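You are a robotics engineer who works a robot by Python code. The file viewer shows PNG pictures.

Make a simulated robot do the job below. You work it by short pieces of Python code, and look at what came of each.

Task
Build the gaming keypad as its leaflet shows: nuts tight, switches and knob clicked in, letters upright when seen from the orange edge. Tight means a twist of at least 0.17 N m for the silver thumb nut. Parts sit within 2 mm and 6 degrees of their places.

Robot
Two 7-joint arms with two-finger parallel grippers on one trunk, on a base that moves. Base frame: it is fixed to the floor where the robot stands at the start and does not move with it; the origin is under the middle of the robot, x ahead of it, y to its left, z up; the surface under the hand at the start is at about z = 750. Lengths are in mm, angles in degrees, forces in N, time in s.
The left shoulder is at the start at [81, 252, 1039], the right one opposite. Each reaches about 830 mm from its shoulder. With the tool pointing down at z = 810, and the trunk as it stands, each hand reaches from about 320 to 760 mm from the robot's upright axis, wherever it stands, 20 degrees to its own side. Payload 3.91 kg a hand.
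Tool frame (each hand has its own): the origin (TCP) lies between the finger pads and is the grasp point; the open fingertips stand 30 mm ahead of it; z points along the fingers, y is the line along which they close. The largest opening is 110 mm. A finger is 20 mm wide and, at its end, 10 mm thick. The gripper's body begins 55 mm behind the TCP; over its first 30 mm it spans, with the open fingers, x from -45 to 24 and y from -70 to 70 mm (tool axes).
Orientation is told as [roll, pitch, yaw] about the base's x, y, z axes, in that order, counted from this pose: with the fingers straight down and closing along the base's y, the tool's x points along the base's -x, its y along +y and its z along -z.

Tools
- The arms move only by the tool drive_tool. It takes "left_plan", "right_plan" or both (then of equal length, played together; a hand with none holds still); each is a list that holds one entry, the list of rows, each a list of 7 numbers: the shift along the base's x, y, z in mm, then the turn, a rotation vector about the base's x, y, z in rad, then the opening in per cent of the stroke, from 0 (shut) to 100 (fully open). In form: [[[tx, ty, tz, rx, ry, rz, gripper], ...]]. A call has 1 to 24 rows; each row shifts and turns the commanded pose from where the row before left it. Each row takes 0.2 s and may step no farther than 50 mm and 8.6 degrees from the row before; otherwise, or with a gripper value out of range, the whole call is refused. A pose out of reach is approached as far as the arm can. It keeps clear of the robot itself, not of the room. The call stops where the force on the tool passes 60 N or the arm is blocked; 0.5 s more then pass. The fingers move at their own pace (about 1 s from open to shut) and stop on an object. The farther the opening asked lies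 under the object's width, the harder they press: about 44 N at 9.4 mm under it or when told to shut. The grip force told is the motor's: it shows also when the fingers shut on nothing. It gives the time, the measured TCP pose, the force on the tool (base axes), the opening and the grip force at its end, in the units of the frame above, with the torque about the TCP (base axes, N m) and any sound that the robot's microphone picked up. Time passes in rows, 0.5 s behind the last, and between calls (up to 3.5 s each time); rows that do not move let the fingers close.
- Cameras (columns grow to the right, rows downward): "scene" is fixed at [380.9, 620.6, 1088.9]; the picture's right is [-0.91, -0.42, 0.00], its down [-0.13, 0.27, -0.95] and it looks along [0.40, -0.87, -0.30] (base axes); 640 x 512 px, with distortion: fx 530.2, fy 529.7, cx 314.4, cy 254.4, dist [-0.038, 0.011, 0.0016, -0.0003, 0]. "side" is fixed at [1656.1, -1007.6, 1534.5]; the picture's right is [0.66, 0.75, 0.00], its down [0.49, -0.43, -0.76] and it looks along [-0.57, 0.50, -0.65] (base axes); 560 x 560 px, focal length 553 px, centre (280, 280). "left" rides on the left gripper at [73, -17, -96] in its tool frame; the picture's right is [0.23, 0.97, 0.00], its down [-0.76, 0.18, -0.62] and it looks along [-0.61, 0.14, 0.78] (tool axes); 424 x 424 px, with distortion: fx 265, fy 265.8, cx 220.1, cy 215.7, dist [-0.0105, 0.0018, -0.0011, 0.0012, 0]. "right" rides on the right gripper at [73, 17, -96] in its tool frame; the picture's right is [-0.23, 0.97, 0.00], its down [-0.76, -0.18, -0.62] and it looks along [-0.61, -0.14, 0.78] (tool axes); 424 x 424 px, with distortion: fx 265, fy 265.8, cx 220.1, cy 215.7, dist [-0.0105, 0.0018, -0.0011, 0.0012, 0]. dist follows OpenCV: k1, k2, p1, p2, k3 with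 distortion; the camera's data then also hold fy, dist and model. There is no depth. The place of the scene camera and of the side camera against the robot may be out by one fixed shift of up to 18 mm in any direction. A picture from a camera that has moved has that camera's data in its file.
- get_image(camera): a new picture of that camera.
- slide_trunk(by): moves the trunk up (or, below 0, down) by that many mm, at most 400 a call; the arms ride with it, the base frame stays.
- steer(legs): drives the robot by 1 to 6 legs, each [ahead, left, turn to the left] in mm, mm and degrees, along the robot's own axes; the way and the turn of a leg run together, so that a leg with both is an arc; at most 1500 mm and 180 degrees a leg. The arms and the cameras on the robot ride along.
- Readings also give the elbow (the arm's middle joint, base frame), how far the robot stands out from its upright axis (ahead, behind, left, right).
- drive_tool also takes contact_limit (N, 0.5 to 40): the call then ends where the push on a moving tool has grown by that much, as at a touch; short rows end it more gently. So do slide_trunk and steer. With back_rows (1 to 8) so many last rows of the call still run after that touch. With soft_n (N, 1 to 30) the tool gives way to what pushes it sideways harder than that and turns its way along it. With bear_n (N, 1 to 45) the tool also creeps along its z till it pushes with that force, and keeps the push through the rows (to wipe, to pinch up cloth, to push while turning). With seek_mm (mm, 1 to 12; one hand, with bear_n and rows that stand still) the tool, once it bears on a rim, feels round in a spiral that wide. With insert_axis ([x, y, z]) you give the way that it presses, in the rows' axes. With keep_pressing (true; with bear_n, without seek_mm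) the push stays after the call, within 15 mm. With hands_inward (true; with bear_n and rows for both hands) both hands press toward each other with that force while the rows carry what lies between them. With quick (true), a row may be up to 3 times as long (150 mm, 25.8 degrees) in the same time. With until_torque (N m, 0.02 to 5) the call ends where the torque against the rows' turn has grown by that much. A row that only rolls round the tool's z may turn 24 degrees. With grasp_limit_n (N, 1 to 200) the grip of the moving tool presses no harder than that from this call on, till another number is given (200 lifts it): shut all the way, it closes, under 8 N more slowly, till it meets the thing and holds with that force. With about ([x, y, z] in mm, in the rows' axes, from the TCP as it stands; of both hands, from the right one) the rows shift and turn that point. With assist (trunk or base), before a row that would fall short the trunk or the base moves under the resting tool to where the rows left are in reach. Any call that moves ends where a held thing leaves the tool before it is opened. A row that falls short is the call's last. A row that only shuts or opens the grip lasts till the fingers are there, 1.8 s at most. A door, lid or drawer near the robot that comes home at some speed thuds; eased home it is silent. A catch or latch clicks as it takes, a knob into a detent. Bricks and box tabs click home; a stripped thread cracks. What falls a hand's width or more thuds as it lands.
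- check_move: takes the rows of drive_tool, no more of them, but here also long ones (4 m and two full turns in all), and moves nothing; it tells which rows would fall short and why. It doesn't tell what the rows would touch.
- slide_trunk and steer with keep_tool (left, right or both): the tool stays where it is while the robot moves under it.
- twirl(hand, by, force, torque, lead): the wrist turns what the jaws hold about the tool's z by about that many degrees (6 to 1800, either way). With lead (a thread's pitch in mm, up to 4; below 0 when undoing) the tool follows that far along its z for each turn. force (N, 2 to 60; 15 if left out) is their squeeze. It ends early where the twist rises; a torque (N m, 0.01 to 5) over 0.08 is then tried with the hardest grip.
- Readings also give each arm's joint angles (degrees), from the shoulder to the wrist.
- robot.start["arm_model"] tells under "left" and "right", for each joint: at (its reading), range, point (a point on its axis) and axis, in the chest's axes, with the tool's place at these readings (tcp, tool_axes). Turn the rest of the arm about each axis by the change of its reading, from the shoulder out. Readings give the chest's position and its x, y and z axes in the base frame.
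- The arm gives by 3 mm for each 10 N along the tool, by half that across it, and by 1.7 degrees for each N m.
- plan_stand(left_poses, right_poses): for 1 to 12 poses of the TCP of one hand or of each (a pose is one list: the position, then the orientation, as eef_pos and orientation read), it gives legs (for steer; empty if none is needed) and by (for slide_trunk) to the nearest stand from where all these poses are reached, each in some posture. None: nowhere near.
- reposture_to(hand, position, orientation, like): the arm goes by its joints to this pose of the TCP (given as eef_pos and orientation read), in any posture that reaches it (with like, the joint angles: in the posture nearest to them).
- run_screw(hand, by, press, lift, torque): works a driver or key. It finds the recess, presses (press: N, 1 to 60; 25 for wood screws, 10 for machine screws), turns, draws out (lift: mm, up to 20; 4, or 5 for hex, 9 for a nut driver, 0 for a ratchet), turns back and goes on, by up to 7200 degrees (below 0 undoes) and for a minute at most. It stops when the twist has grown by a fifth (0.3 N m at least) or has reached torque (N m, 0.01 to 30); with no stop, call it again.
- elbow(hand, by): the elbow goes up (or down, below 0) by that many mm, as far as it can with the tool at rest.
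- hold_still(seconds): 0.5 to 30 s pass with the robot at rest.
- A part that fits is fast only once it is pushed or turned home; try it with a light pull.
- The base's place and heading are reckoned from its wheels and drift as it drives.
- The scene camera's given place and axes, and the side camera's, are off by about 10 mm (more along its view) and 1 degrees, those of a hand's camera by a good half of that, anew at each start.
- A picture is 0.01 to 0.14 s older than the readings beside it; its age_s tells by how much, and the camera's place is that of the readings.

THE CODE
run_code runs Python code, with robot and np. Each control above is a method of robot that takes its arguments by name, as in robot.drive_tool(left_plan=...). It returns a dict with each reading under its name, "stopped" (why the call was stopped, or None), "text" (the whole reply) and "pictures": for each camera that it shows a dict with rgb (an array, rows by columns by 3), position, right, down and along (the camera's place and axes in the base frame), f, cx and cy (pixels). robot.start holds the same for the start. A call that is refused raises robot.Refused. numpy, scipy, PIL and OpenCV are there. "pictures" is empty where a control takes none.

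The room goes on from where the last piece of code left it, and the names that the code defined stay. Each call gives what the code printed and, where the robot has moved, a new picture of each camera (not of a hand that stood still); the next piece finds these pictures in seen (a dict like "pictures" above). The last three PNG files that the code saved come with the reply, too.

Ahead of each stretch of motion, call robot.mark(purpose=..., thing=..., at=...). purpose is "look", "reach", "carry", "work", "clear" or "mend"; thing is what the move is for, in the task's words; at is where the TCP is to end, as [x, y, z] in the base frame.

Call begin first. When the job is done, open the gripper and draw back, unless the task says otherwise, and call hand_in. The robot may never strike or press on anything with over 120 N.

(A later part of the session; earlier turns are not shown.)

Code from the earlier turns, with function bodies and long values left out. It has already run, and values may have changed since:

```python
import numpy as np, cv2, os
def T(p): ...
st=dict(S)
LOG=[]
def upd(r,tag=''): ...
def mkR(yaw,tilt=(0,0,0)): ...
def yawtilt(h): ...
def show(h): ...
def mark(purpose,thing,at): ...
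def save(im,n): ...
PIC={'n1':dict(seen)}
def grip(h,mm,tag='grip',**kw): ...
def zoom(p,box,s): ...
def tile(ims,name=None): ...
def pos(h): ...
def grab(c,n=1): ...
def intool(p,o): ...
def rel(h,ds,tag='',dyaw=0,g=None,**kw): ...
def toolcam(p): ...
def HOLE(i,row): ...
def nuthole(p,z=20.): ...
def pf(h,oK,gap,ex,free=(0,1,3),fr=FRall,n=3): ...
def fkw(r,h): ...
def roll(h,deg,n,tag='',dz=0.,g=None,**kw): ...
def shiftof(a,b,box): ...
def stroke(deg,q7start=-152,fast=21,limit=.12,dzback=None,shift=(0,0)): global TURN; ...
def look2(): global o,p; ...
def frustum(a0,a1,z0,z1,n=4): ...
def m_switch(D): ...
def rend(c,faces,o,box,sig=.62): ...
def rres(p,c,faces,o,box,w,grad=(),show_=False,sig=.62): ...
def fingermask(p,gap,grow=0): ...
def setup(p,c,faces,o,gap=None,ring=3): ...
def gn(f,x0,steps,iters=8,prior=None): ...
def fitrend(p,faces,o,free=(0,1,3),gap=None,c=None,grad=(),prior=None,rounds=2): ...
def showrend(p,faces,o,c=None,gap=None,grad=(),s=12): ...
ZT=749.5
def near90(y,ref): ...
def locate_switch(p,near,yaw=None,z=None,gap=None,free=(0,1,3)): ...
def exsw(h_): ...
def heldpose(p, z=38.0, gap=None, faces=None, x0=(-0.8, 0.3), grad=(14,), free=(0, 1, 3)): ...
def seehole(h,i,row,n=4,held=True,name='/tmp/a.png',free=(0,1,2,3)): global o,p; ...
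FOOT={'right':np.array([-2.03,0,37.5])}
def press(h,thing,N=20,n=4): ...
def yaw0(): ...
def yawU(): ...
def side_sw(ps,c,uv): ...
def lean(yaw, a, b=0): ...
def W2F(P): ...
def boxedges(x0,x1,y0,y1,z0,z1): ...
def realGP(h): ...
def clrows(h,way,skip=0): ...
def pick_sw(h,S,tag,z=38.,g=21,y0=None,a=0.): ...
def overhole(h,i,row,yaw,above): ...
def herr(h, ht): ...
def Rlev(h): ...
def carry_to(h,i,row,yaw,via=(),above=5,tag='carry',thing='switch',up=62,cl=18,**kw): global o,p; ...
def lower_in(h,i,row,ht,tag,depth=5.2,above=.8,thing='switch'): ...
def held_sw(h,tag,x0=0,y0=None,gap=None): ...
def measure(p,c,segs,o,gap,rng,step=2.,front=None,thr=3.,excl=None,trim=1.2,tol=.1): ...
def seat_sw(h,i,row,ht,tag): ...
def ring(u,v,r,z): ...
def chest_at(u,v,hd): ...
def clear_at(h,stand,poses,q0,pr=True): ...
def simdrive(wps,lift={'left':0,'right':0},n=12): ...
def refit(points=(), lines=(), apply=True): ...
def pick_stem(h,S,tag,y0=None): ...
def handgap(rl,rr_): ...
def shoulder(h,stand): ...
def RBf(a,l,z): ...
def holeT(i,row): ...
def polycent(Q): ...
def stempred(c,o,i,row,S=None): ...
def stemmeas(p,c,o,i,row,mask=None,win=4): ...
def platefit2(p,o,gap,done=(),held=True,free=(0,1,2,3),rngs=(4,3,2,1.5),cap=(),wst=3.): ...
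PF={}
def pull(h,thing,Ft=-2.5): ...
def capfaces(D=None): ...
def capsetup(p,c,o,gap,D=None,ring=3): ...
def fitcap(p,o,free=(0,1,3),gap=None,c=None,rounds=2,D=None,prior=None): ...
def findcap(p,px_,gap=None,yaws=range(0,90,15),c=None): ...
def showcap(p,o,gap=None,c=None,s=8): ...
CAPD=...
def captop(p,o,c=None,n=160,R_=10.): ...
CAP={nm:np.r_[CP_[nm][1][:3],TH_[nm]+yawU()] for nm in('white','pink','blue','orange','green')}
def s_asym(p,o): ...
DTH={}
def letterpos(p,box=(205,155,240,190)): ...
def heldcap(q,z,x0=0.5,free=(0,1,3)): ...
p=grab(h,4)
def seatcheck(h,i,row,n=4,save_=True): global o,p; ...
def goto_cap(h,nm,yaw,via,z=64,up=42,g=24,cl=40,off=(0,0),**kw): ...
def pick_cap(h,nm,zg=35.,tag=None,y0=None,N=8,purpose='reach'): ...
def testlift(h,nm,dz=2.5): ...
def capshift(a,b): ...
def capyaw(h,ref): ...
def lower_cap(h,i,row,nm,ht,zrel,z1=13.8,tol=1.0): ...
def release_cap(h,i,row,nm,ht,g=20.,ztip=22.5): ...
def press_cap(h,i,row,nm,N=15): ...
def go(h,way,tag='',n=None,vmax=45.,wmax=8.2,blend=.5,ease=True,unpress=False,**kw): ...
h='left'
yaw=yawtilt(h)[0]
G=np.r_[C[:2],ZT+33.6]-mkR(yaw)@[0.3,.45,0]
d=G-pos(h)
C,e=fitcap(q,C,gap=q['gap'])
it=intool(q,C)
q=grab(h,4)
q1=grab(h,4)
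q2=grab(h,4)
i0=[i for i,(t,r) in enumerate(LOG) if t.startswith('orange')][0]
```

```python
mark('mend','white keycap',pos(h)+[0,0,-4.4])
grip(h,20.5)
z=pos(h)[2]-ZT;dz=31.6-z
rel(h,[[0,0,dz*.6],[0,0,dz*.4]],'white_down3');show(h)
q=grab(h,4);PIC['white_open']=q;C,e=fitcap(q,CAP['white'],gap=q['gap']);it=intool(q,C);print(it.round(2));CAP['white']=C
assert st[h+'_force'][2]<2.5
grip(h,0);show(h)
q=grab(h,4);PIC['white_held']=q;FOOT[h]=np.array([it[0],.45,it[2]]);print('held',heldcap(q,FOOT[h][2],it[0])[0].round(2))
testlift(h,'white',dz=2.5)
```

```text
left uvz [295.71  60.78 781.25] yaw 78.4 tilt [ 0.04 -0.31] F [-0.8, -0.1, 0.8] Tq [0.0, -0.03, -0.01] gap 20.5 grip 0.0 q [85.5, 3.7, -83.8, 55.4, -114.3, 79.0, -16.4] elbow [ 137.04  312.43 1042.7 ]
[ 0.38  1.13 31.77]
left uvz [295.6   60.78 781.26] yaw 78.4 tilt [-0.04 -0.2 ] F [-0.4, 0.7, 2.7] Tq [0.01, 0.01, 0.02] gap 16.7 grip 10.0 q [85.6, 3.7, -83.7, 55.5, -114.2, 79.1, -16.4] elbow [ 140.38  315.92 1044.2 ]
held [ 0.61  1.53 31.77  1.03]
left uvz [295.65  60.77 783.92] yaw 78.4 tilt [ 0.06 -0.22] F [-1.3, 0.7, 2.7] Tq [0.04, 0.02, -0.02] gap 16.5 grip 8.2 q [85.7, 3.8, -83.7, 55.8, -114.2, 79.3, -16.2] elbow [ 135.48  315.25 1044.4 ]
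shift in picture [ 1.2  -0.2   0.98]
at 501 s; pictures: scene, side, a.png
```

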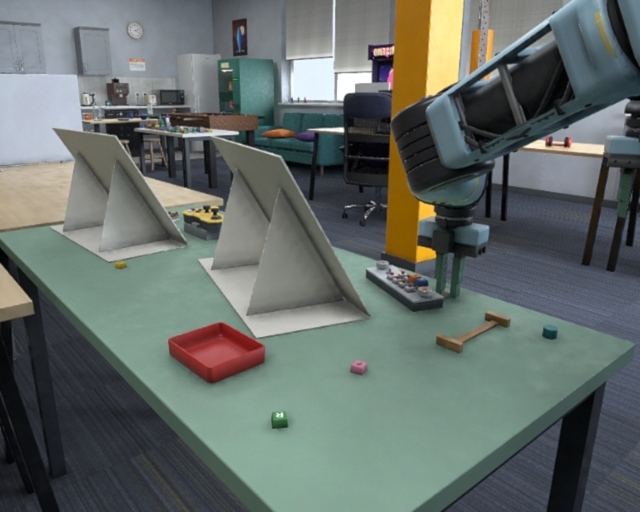

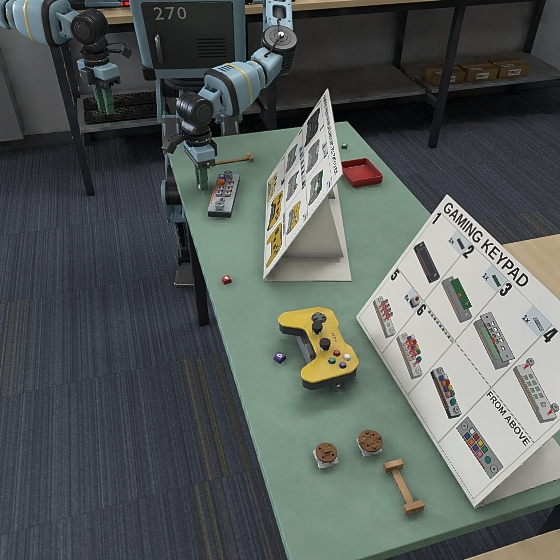

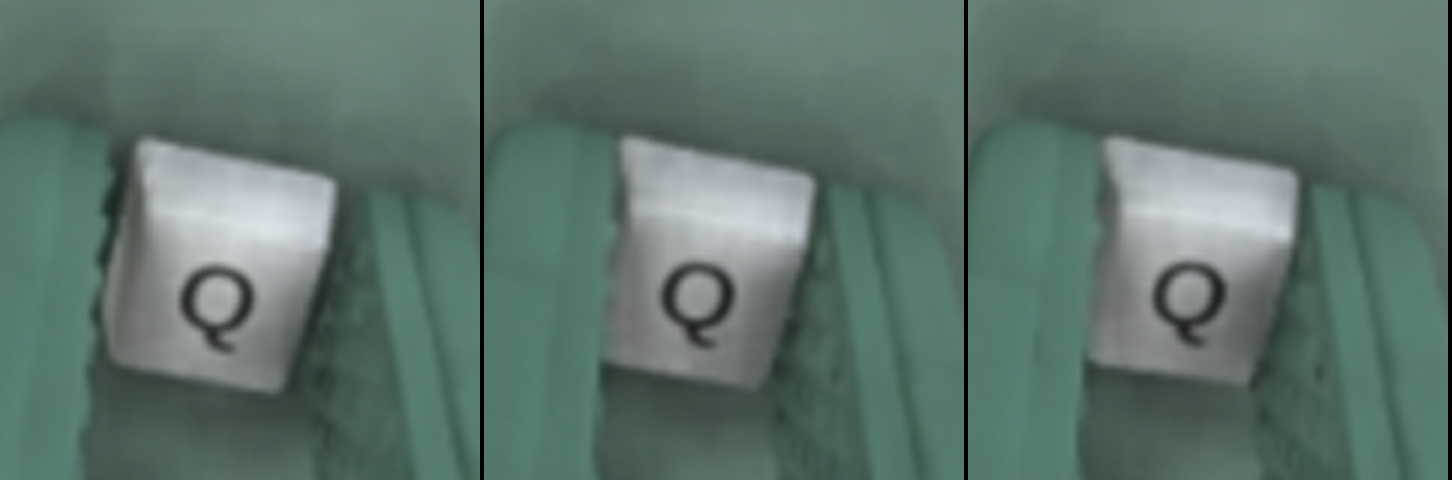

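```python
print(capshift(PIC['orange_held'],PIC['orange_over']).round(2),capshift(PIC['blue_held'],PIC['blue_up']).round(2),capshift(PIC['blue_held'],PIC['blue_over']).round(2))
q=grab(h,6)
a=np.hstack([zoom(PIC[k],(185,125,265,205),6) for k in('orange_open','orange_held','orange_over')])
b=np.hstack([zoom(PIC[k],(185,125,265,205),6) for k in('blue_open','blue_held','blue_over')])
save(np.vstack([a,b]),'/tmp/a.png')
save(zoom(q,(160,120,290,270),8),'/tmp/b.png')
for t,r in LOG[-4:]:
    print('%-14s t %.1f z %.2f gap %.1f grip %.1f F %s ori %s mean %s %s'%(t,r['time_s'],r['left_eef_pos'][2]-ZT-30,r['left_finger_gap'],r['left_grip_force'],r['left_force'],r['left_orientation'],r.get('left_mean force'),r['stopped']))
```

```text
[ 1.8  -0.6   0.57] [0.   0.   0.99] [0.   0.   0.98]
grip           t 498.6 z 4.70 gap 20.5 grip 0.0 F [-0.1, 0.6, -0.6] ori [-0.2, -0.1, 78.4] mean [-0.57, -0.44, 1.17] None
white_down3    t 499.3 z 3.00 gap 20.5 grip 0.0 F [-0.8, -0.1, 0.8] ori [-0.3, -0.1, 78.4] mean None None
grip           t 500.1 z 1.60 gap 16.7 grip 10.0 F [-0.4, 0.7, 2.7] ori [-0.2, 0.0, 78.4] mean [-0.32, 0.28, 1.2] None
white_lift     t 500.8 z 4.80 gap 16.5 grip 8.2 F [-1.3, 0.7, 2.7] ori [-0.2, -0.1, 78.4] mean None None
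at 501 s; pictures: a.png, b.png
```

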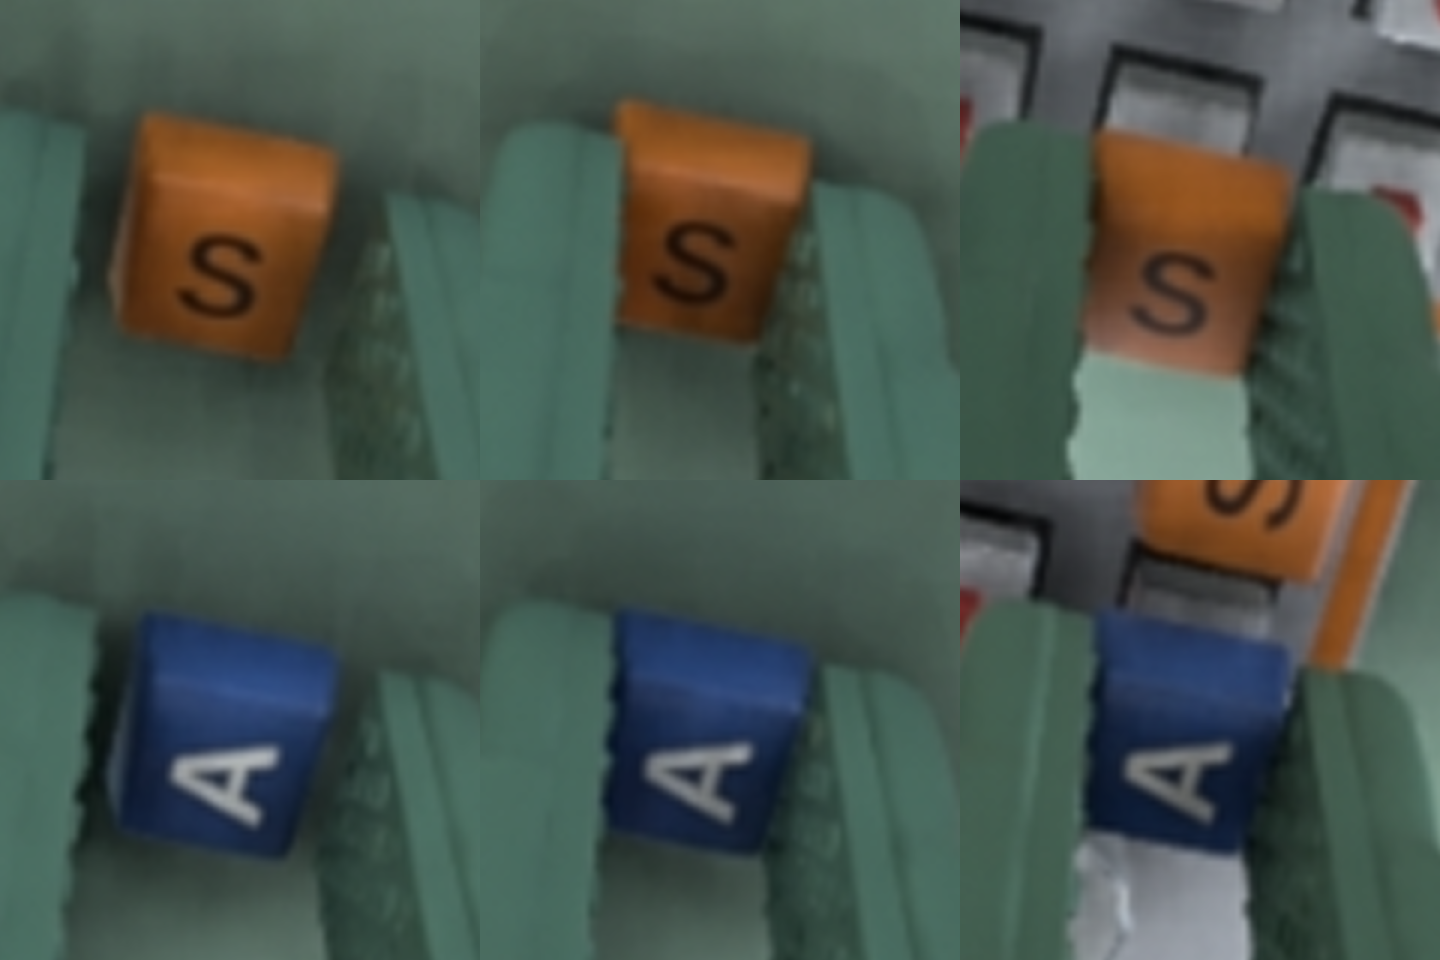

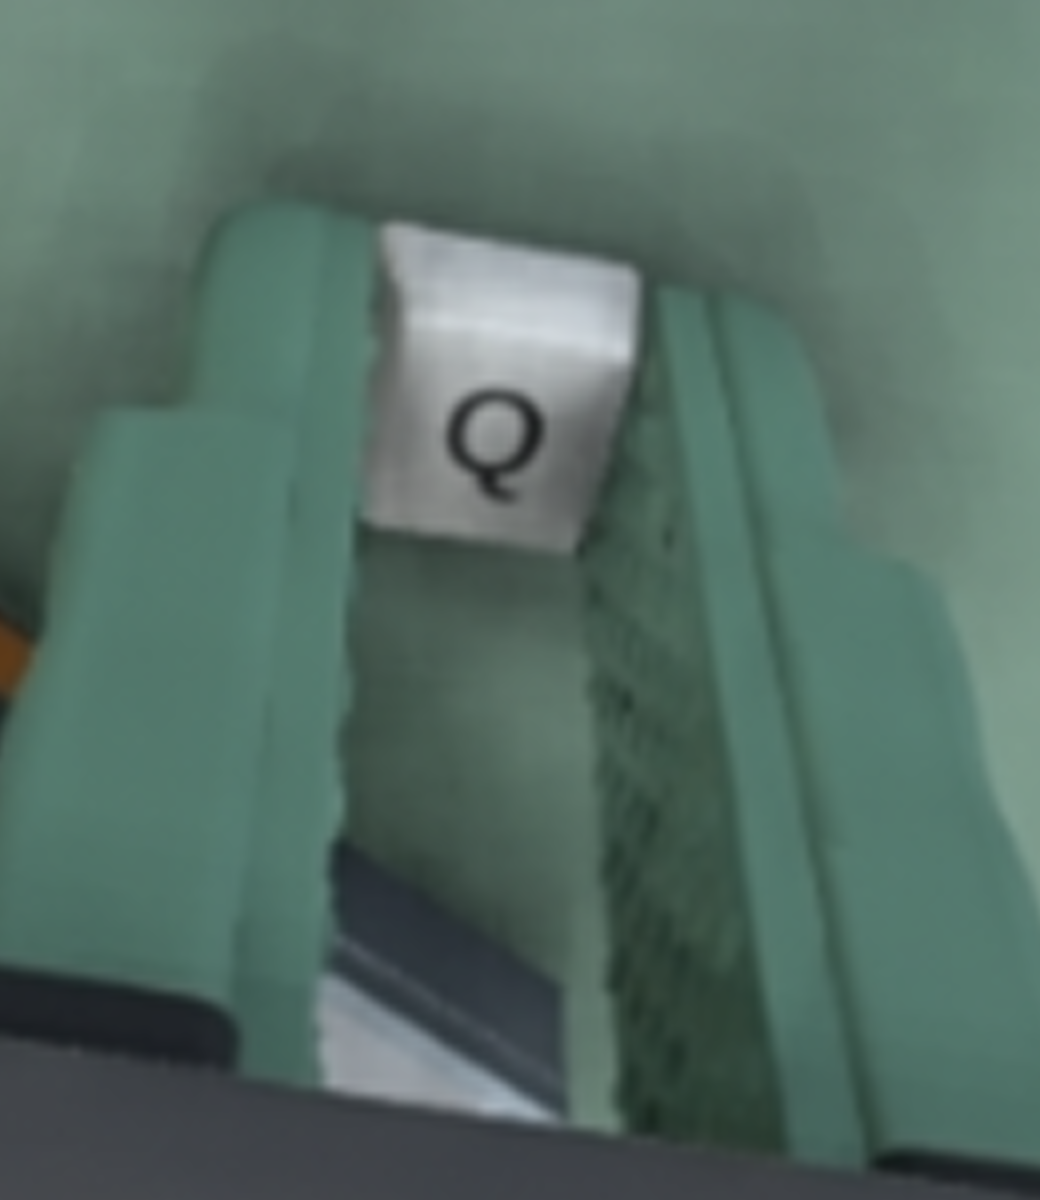

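```python
r=upd(robot.hold_still(seconds=1.),'hold');show(h);print(r['left_mean force'])
q2=grab(h,6);print(capshift(PIC['white_held'],q2).round(2))
tile([zoom(x,(185,125,265,205),6) for x in(PIC['white_held'],PIC['white_up'],q2)],'/tmp/a.png')
for k,qq in(('held',PIC['white_held']),('up',PIC['white_up']),('now',q2),('blue',PIC['blue_over']),('orange',PIC['orange_over'])):
    c=toolcam(qq);Fm=np.diag([1,-1,-1.]);c2=dict(c)
    for kk in('position','right','down','along'):c2[kk]=Fm@c[kk]
    oo,e=fitcap(qq,[.5,-1,-32 if k in('held','up','now') else -33.8,0,0,0],free=(0,1,2,3,4,5),gap=qq['gap'],c=c2,rounds=3);print(k,oo.round(2),round(e,2))
```

```text
left uvz [295.78  60.72 783.84] yaw 78.4 tilt [ 0.04 -0.31] F [-0.4, -0.4, 2.5] Tq [0.0, 0.0, 0.01] gap 16.3 grip 8.2 q [85.7, 3.9, -83.7, 55.9, -114.2, 79.3, -16.2] elbow [ 135.48  315.25 1044.4 ]
[-0.01, 0.02, 1.69]
[ 0.   -1.6   0.99]
held [  2.18   1.17 -26.85  -3.38  12.6   12.12] 2.68
up [  1.25   0.94 -29.59  -3.07  14.67   8.21] 2.83
now [  1.65  -3.32 -29.55   3.97  -6.03  10.56] 2.85
blue [  0.18  -2.87 -33.12   2.05  -6.19   7.79] 3.45
orange [-10.35  -3.17 -57.01  -3.96  -1.    -3.9 ] 2.73
at 502 s; pictures: scene, side, a.png
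```

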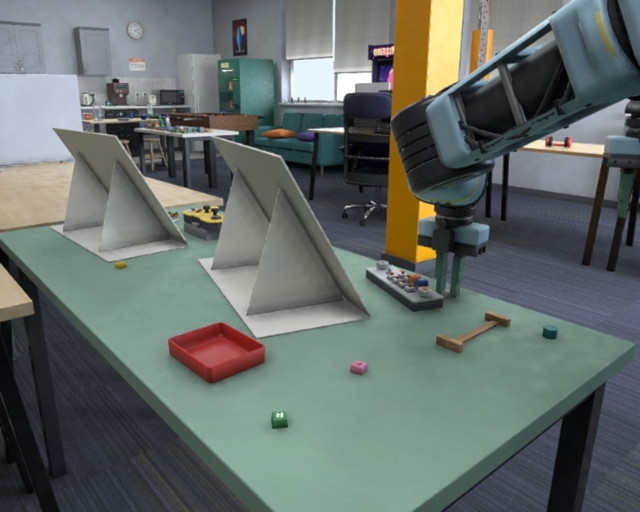

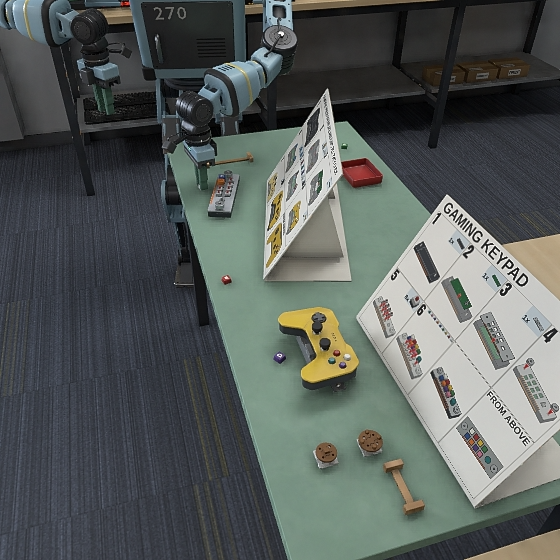

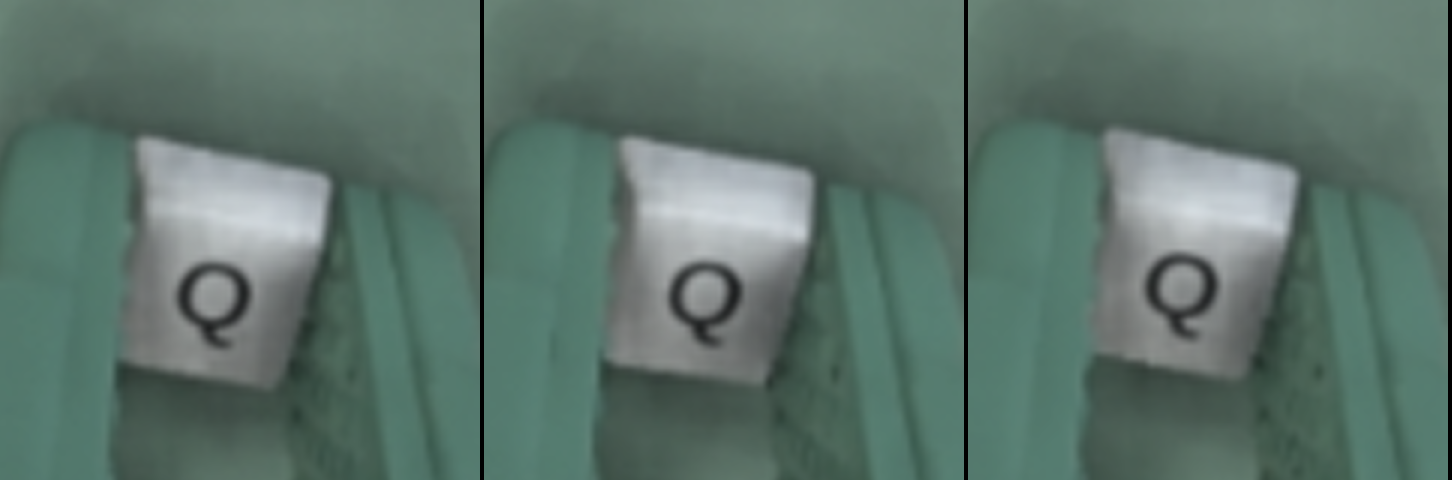

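```python
PIC['white_held']=q2
mark('carry','white keycap',pos(h)+[0,0,3]);rel(h,[[0,0,3]],'white_lift');show(h)
q=grab(h,4);PIC['white_up']=q;print(capshift(q2,q).round(2))
tile([zoom(x,(185,125,265,205),6) for x in(q2,q)],'/tmp/a.png')
```

```text
left uvz [295.67  61.22 785.91] yaw 78.4 tilt [ 0.06 -0.22] F [0.3, -0.4, -0.4] Tq [0.0, 0.01, 0.0] gap 16.0 grip 6.5 q [85.9, 4.0, -83.6, 56.3, -114.1, 79.6, -16.0] elbow [ 138.32  317.04 1042.7 ]
[ 0.   -1.    0.99]
at 502 s; pictures: scene, side, a.png
```

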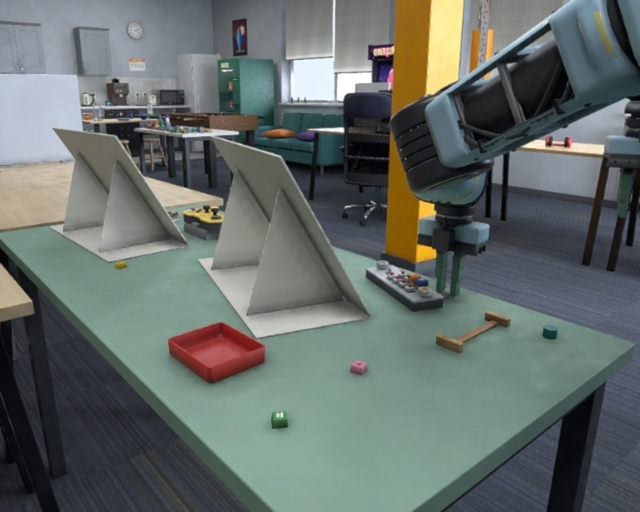

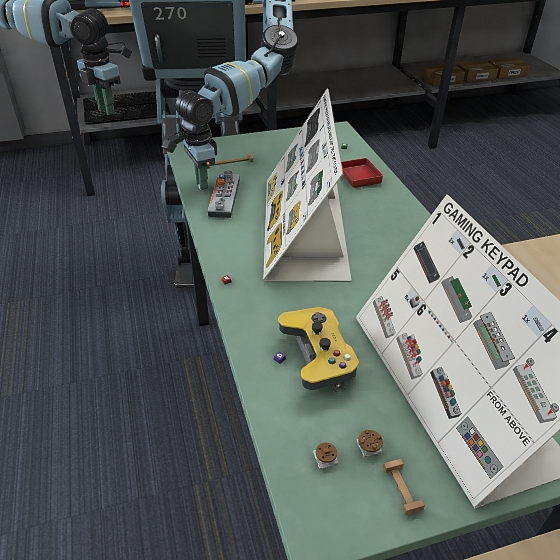

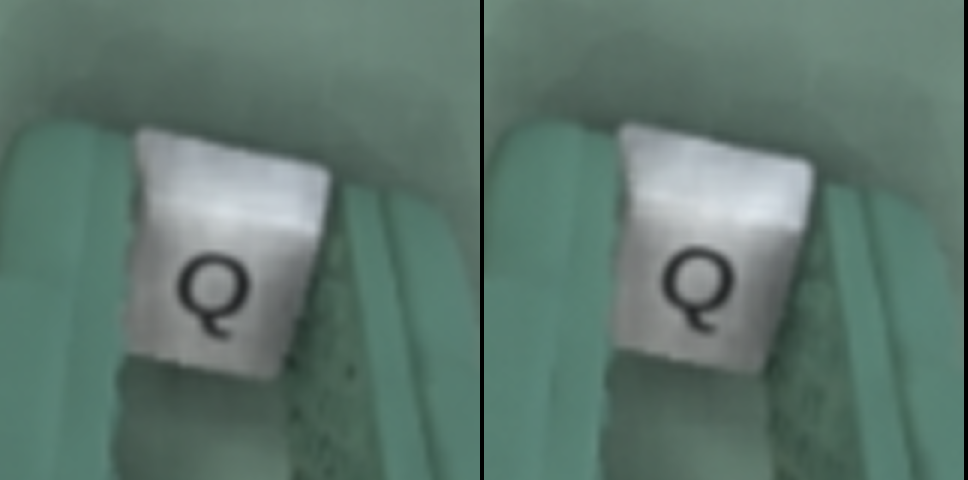

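```python
mark('mend','white keycap',pos(h)+[0,0,-6])
rel(h,[[0,0,-1.5]],'white_set',g=22.5);show(h)
r=rel(h,[[0,0,-1.]]*8,'white_feel',contact_limit=2.5);show(h);print(r['left_eef_pos'][2]-ZT-30)
q=grab(h,4);PIC['white_open']=q;C,e=fitcap(q,CAP['white'],gap=q['gap']);it=intool(q,C);print(it.round(2),'dyaw',near90(C[3],yawtilt(h)[0])-yawtilt(h)[0])
tile([zoom(x,(185,125,265,205),6) for x in(PIC['white_held'],q)],'/tmp/a.png')
```

```text
left uvz [296.13  61.13 784.63] yaw 78.4 tilt [ 0.06 -0.22] F [0.2, 0.2, 0.4] Tq [-0.02, 0.0, 0.01] gap 22.0 grip 0.1 q [85.8, 4.0, -83.7, 56.1, -114.1, 79.5, -16.1] elbow [ 137.41  318.5  1043.1 ]
STOPPED: stopped in row 7 (left hand): the force on the tool changed by as much as was asked; the commanded pose now lies on the row's line, as far along as the tool got
left uvz [295.19  60.28 779.38] yaw 78.4 tilt [ 0.06 -0.22] F [-0.6, -0.1, 0.4] Tq [0.01, 0.0, 0.01] gap 22.0 grip 0.3 q [85.4, 3.6, -83.8, 55.1, -114.3, 78.9, -16.5] elbow [ 138.32  312.73 1039.2 ]
-0.10000000000002274
[-0.08  0.79 30.48] dyaw 0.6552552494276824
at 505 s; pictures: scene, left, side, a.png
```

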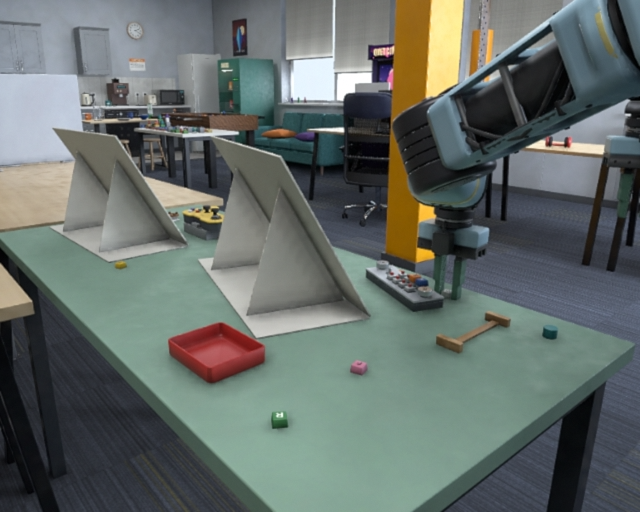

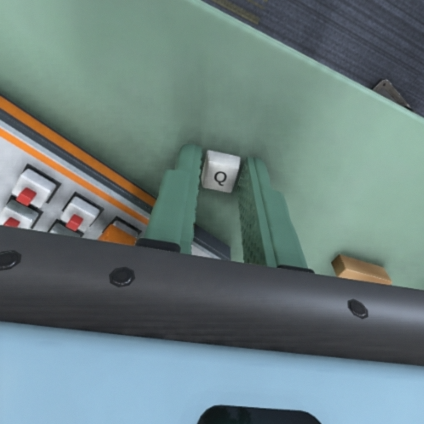

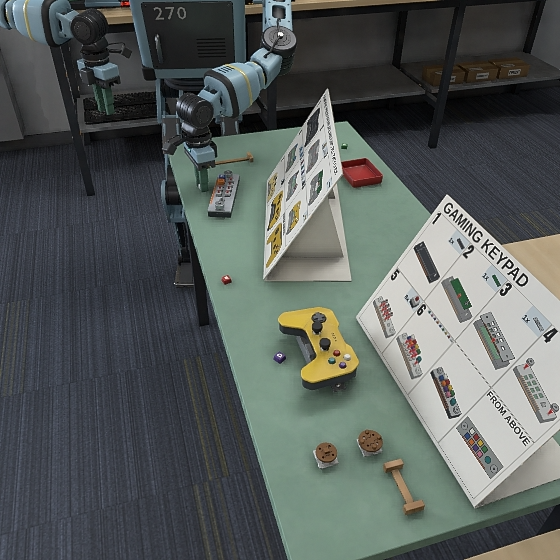

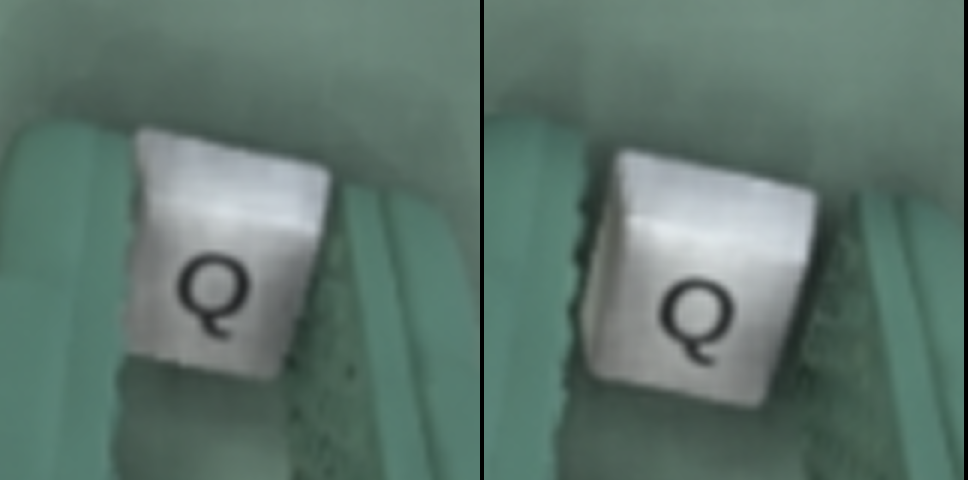

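```python
grip(h,0);show(h)
q=grab(h,4);PIC['white_held']=q;FOOT[h]=np.array([it[0],.45,30.3]);print('held',heldcap(q,FOOT[h][2],it[0])[0].round(2))
testlift(h,'white',dz=4)
```

```text
left uvz [295.09  60.45 779.95] yaw 78.4 tilt [ 0.06 -0.22] F [-0.5, 0.3, 1.1] Tq [0.02, 0.03, -0.01] gap 17.5 grip 6.5 q [85.5, 3.6, -83.8, 55.2, -114.2, 78.9, -16.5] elbow [ 138.32  312.73 1039.2 ]
held [ 0.12  1.72 30.3   0.78]
left uvz [295.45  60.47 784.2 ] yaw 78.4 tilt [ 0.06 -0.22] F [0.2, -0.1, 2.4] Tq [0.02, -0.04, 0.0] gap 16.7 grip 7.3 q [85.8, 3.9, -83.7, 55.9, -114.1, 79.3, -16.1] elbow [ 134.64  315.99 1043.  ]
shift in picture [ 0.   -4.    0.98]
at 506 s; pictures: scene, left, side, a.png
```

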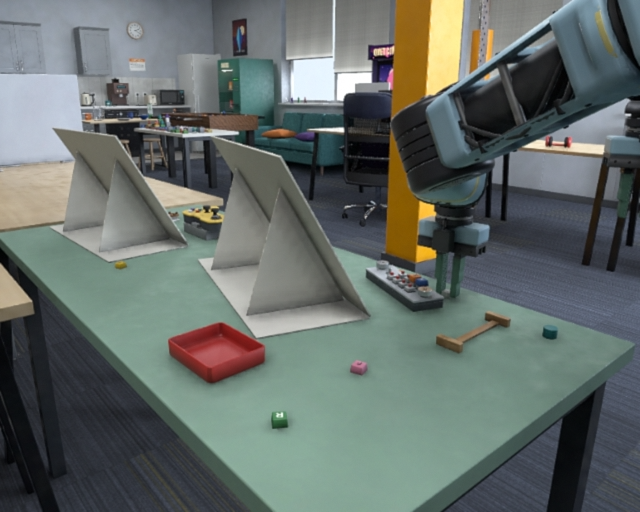

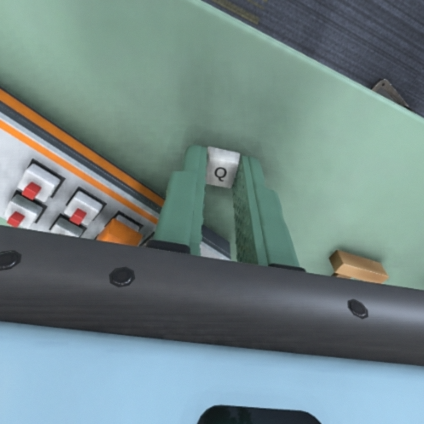

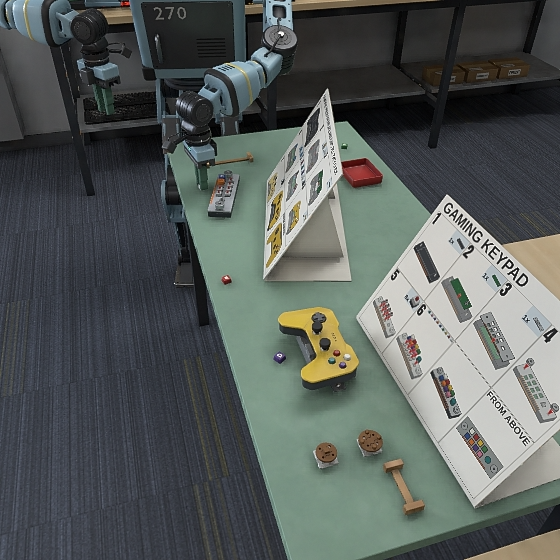

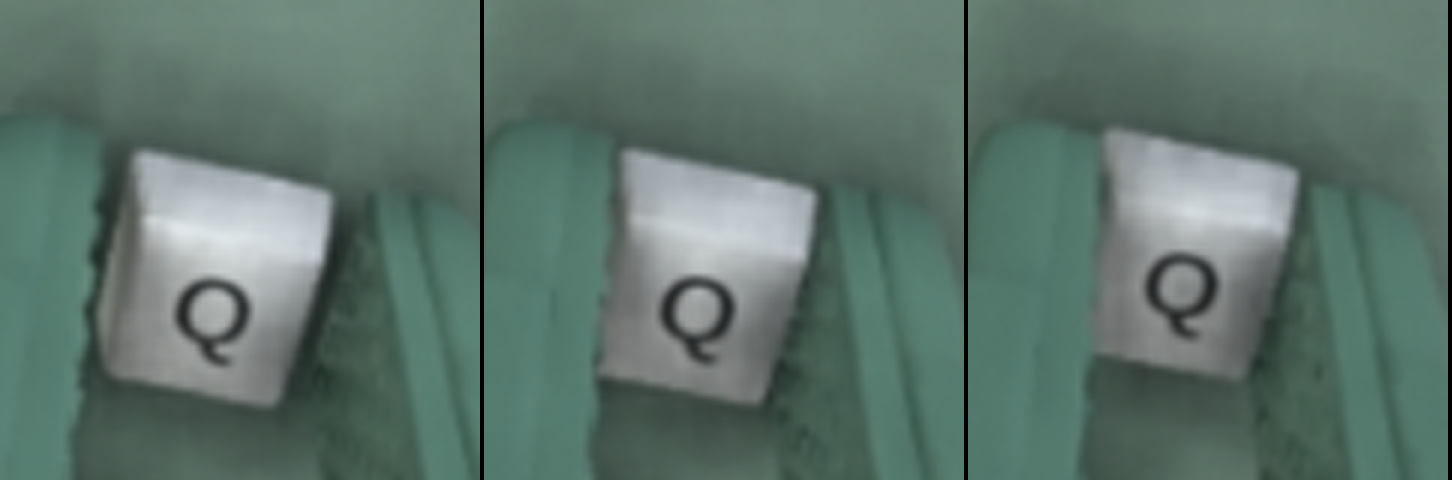

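```python
q2=PIC['white_up'];PIC['white_held']=q2
mark('carry','white keycap',pos(h)+[0,0,3]);r=rel(h,[[0,0,3]],'white_lift');show(h)
q=grab(h,4);PIC['white_up']=q;print(capshift(q2,q).round(2))
tile([zoom(x,(185,125,265,205),6) for x in(q2,q,PIC['orange_over'])],'/tmp/a.png')
```

```text
left uvz [295.48  60.63 787.12] yaw 78.3 tilt [ 0.16 -0.24] F [-0.5, -0.4, 0.2] Tq [-0.01, 0.02, 0.0] gap 16.4 grip 5.8 q [85.9, 4.0, -83.7, 56.3, -114.0, 79.6, -15.9] elbow [ 136.13  317.13 1042.9 ]
[ 0.   -1.    0.99]
at 507 s; pictures: scene, side, a.png
```

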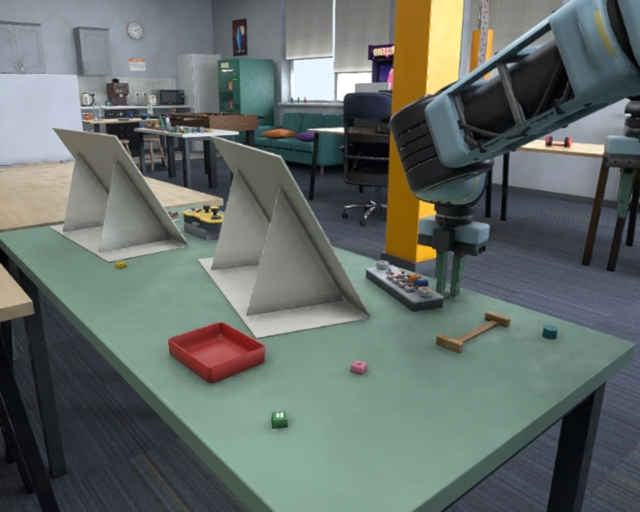

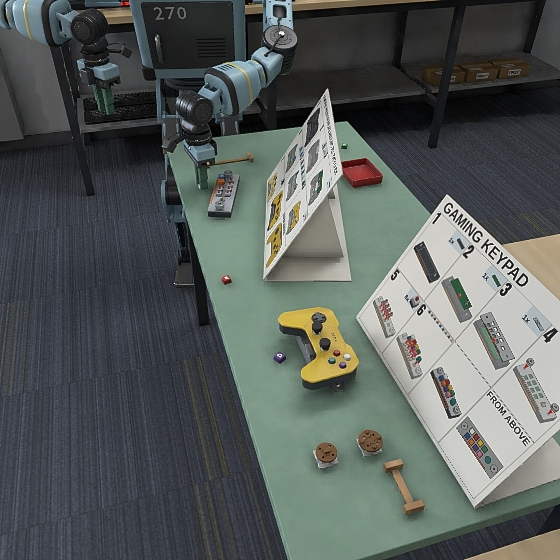

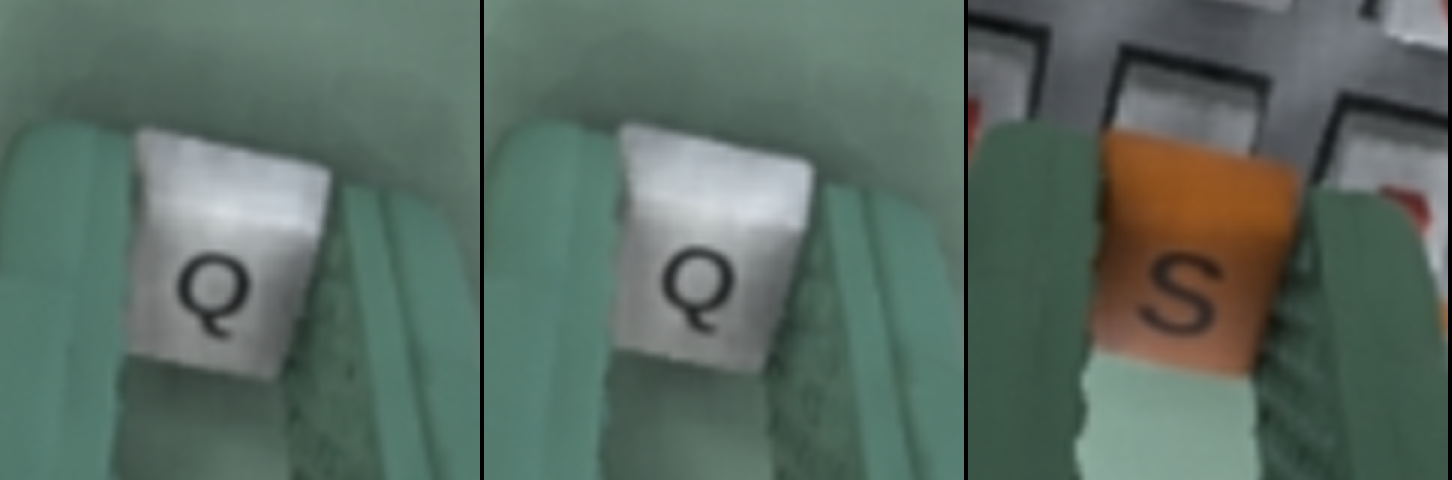

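```python
mark('mend','white keycap',pos(h)+[0,0,-4])
rel(h,[[0,0,-2.2],[0,0,-1.8]],'white_down4',g=23.5);show(h)
q=grab(h,4);PIC['white_open']=q;C,e=fitcap(q,CAP['white'],gap=q['gap']);it=intool(q,C);print(it.round(2))
grip(h,0);show(h)
q=grab(h,4);PIC['white_held']=q;FOOT[h]=np.array([it[0],.45,it[2]])
mark('carry','white keycap',pos(h)+[0,0,12]);rel(h,[[0,0,12]],'white_lift');show(h)
q1=grab(h,2);s1=capshift(q,q1);print(s1.round(2))
r=upd(robot.hold_still(seconds=.5),'hold');show(h)
q2=grab(h,2);s2=capshift(q,q2);print(s2.round(2))
if s2[1]-s1[1]<-.3:
    mark('mend','white keycap',pos(h)+[0,0,-9]);rel(h,[[0,0,-(12+s2[1]-1.5)]],'white_set');show(h)
PIC['white_up']=q2
tile([zoom(x,(185,125,265,205),6) for x in(q,q1,q2)],'/tmp/a.png')
```

```text
left uvz [295.47  60.63 782.98] yaw 78.3 tilt [ 0.04 -0.31] F [0.6, 0.2, -0.3] Tq [0.03, 0.0, -0.01] gap 24.1 grip 0.1 q [85.7, 3.8, -83.8, 55.7, -114.1, 79.2, -16.2] elbow [ 136.22  317.16 1045.  ]
[-0.11  0.67 33.34]
left uvz [295.51  60.57 782.92] yaw 78.3 tilt [ 0.04 -0.31] F [0.8, 0.0, 0.9] Tq [-0.01, 0.03, 0.02] gap 16.7 grip 11.4 q [85.7, 3.8, -83.8, 55.7, -114.1, 79.2, -16.2] elbow [ 136.22  317.16 1045.  ]
left uvz [295.66  60.71 795.09] yaw 78.3 tilt [ 0.02 -0.41] F [0.4, 0.0, 0.2] Tq [-0.02, 0.01, -0.01] gap 16.7 grip 10.9 q [86.6, 4.5, -83.4, 57.4, -113.7, 80.5, -15.5] elbow [ 140.51  318.56 1048.2 ]
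[0.   0.   0.99]
left uvz [295.81  60.71 795.11] yaw 78.3 tilt [ 0.04 -0.31] F [0.2, 0.7, -0.3] Tq [0.01, 0.04, 0.01] gap 16.7 grip 10.6 q [86.6, 4.4, -83.4, 57.3, -113.7, 80.5, -15.5] elbow [ 140.51  318.56 1048.2 ]
[0.   0.   0.99]
at 510 s; pictures: scene, left, side, a.png
```

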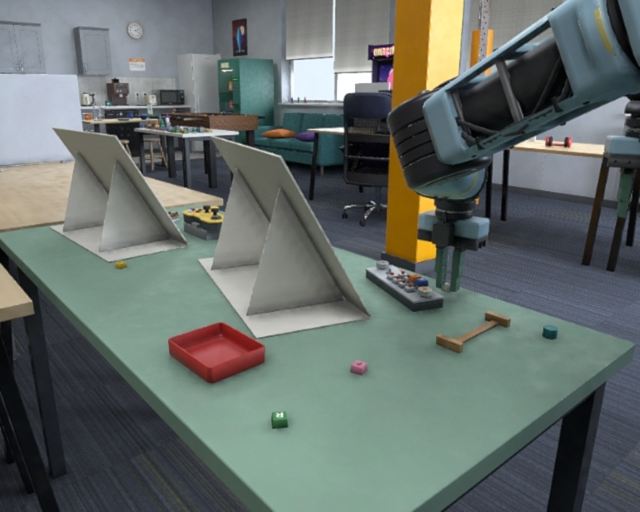

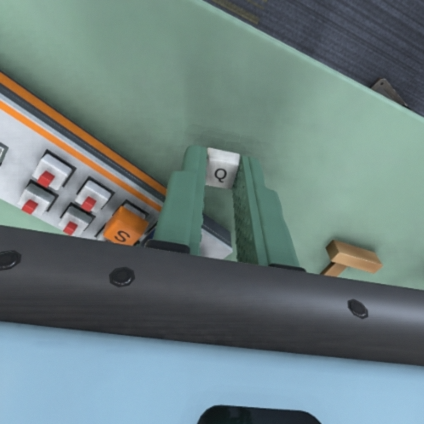

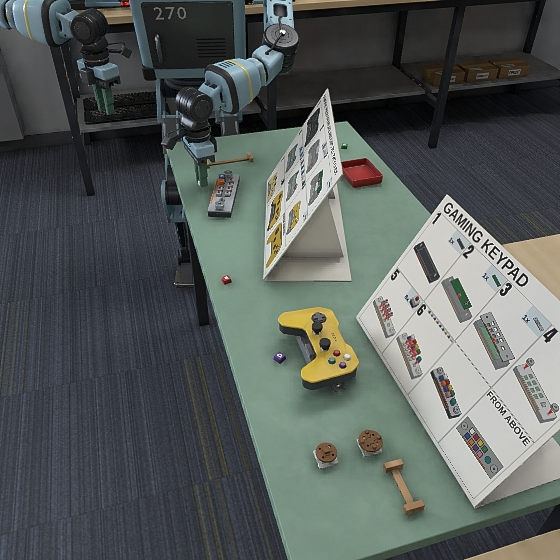

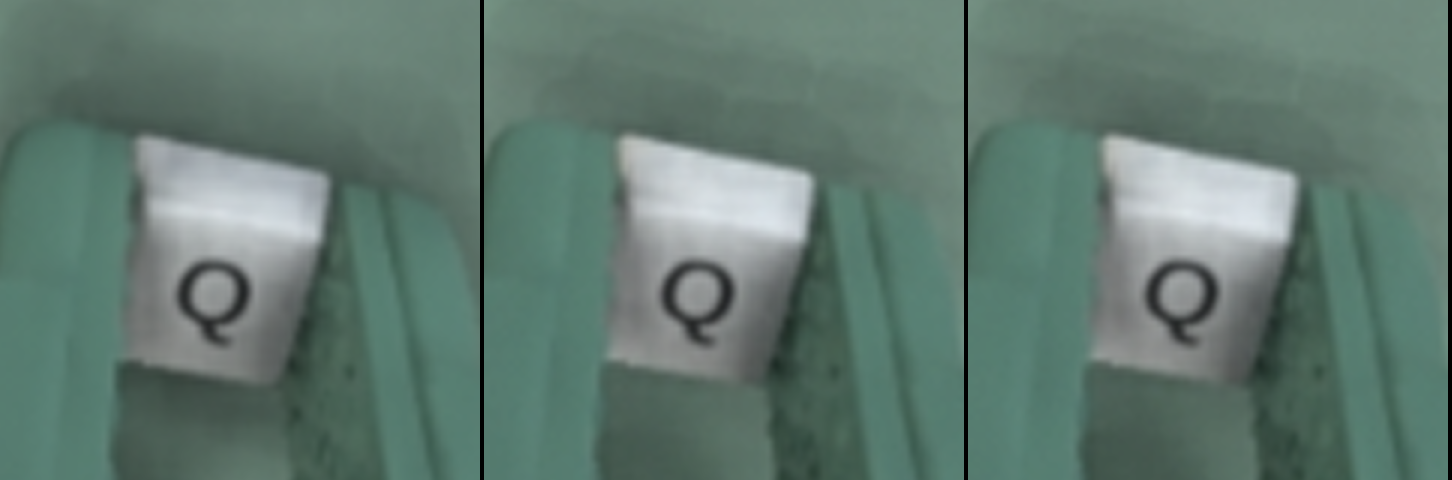

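```python
FOOT[h]=np.array([0.,.45,33.2]);y=capyaw(h,228);print(y,DTH,FOOT)
P=overhole(h,0,1,y,19);print(T(P))
ht=carry_to(h,0,1,y,via=[dict(p=(pos(h)+P)/2*[1,1,0]+[0,0,P[2]+30],yaw=(78.3+y)/2,tilt=[0,0,0],r=20)],above=19,tag='white_over',thing='white keycap',up=30)
print(capshift(PIC['white_held'],p).round(2))
```

```text
228.41572310810128 {'left': np.float64(90.0)} {'right': array([-0.37,  0.  , 43.  ]), 'left': array([ 0.  ,  0.45, 33.2 ])}
[321.42 134.94 823.8 ]
left clearance {'upper': (157, 8), 'elbow': (148, 8), 'fore': (103, 20), 'wrist': (127, 20), 'body': (80, 20), 'fing': (95, 20)} of 21 ik err 0.0 q [79.0, 14.0, -63.0, 68.0, -126.0, 93.0, 127.0] elbow [ 131.  377. 1018.]
every row is in reach
left uvz [320.92 134.57 823.66] yaw 228.5 tilt [ 0.07 -0.07] F [-0.5, -1.4, -0.4] Tq [-0.01, -0.02, 0.02] gap 16.7 grip 11.1 q [79.4, 13.8, -64.8, 67.6, -124.9, 91.9, 127.2] elbow [ 133.17  382.53 1018.9 ]
plate [363.03 108.53 771.15] yaw -41.39 e 0.11 39 hole in tool [ 0.67 -0.17 52.28] dyaw 0.11
err [ 0.67 -0.62 19.08]
[ 0.2  -0.8   0.76]
at 514 s; pictures: scene, left, side, a.png
```

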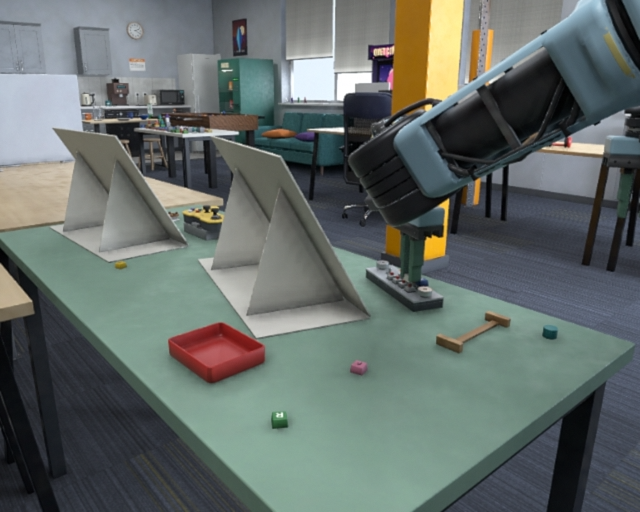

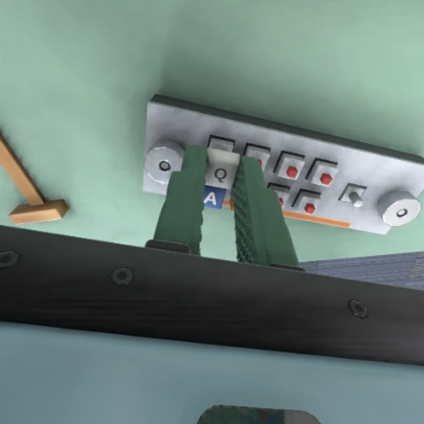

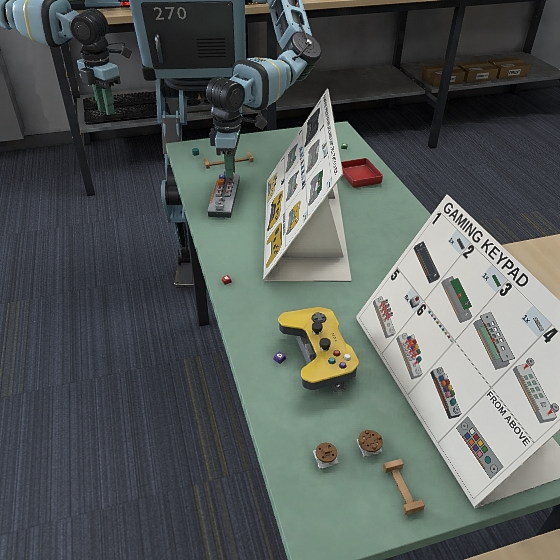

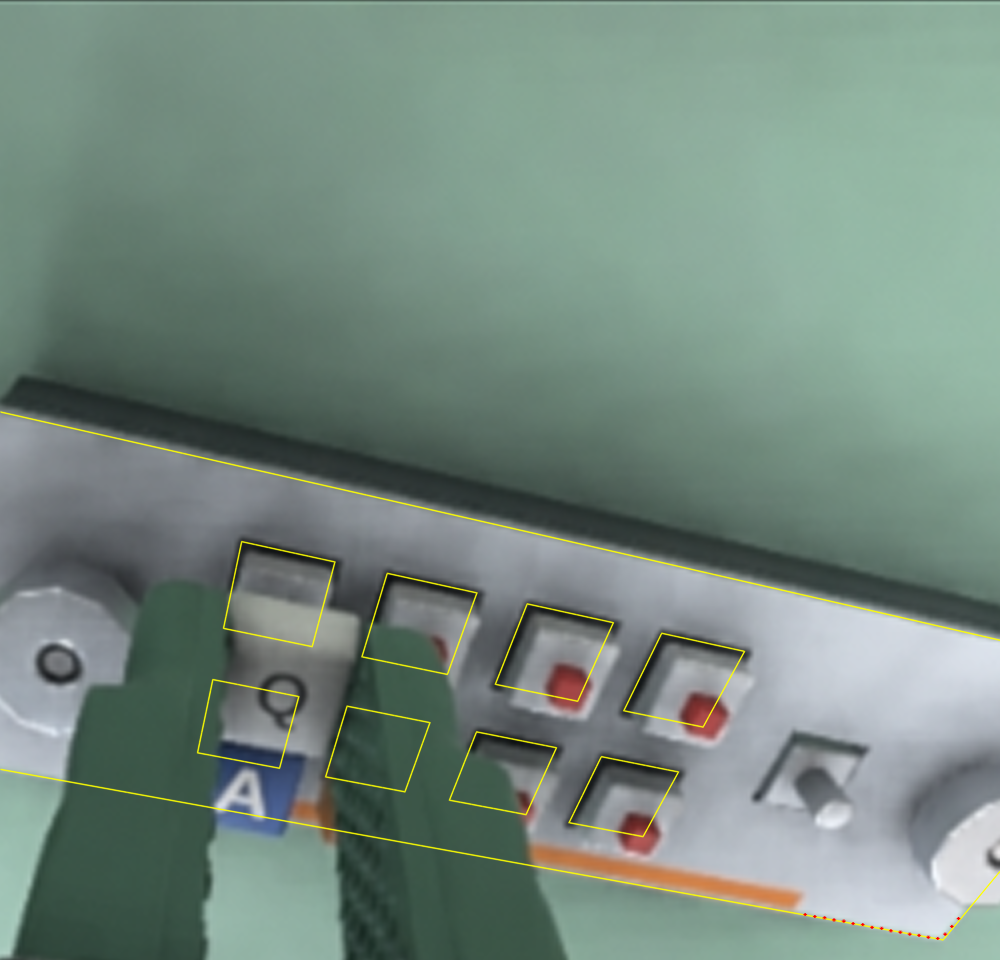

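```python
print(PF['stems'],PF['sd'].round(2))
ht=lower_cap(h,0,1,'white',ht,zrel=9.8)
save(zoom(p,(130,90,350,240),5),'/tmp/a.png')
```

```text
3 [0.05 0.06 0.09 0.05]
plate [363.19 108.74 771.17] yaw -41.15 e 0.13 37 hole in tool [-0.18  0.58 46.86] dyaw 0.45
err [-0.18  0.13 13.66] 3 [0.05 0.06 0.09 0.06]
left uvz [320.93 135.54 814.32] yaw 228.4 tilt [ 0.15 -0.13] F [-0.7, -0.1, -0.1] Tq [-0.02, 0.01, 0.04] gap 16.7 grip 10.2 q [78.8, 13.7, -65.1, 66.8, -125.3, 90.9, 126.8] elbow [ 131.7   381.08 1017.2 ]
plate [363.16 108.38 770.72] yaw -41.15 e 0.18 37 hole in tool [-0.37  0.31 43.76] dyaw 0.45
err [-0.37 -0.14 10.56] cap shift [ 0.2  -0.8   0.75]
at 516 s; pictures: scene, left, side, a.png
```

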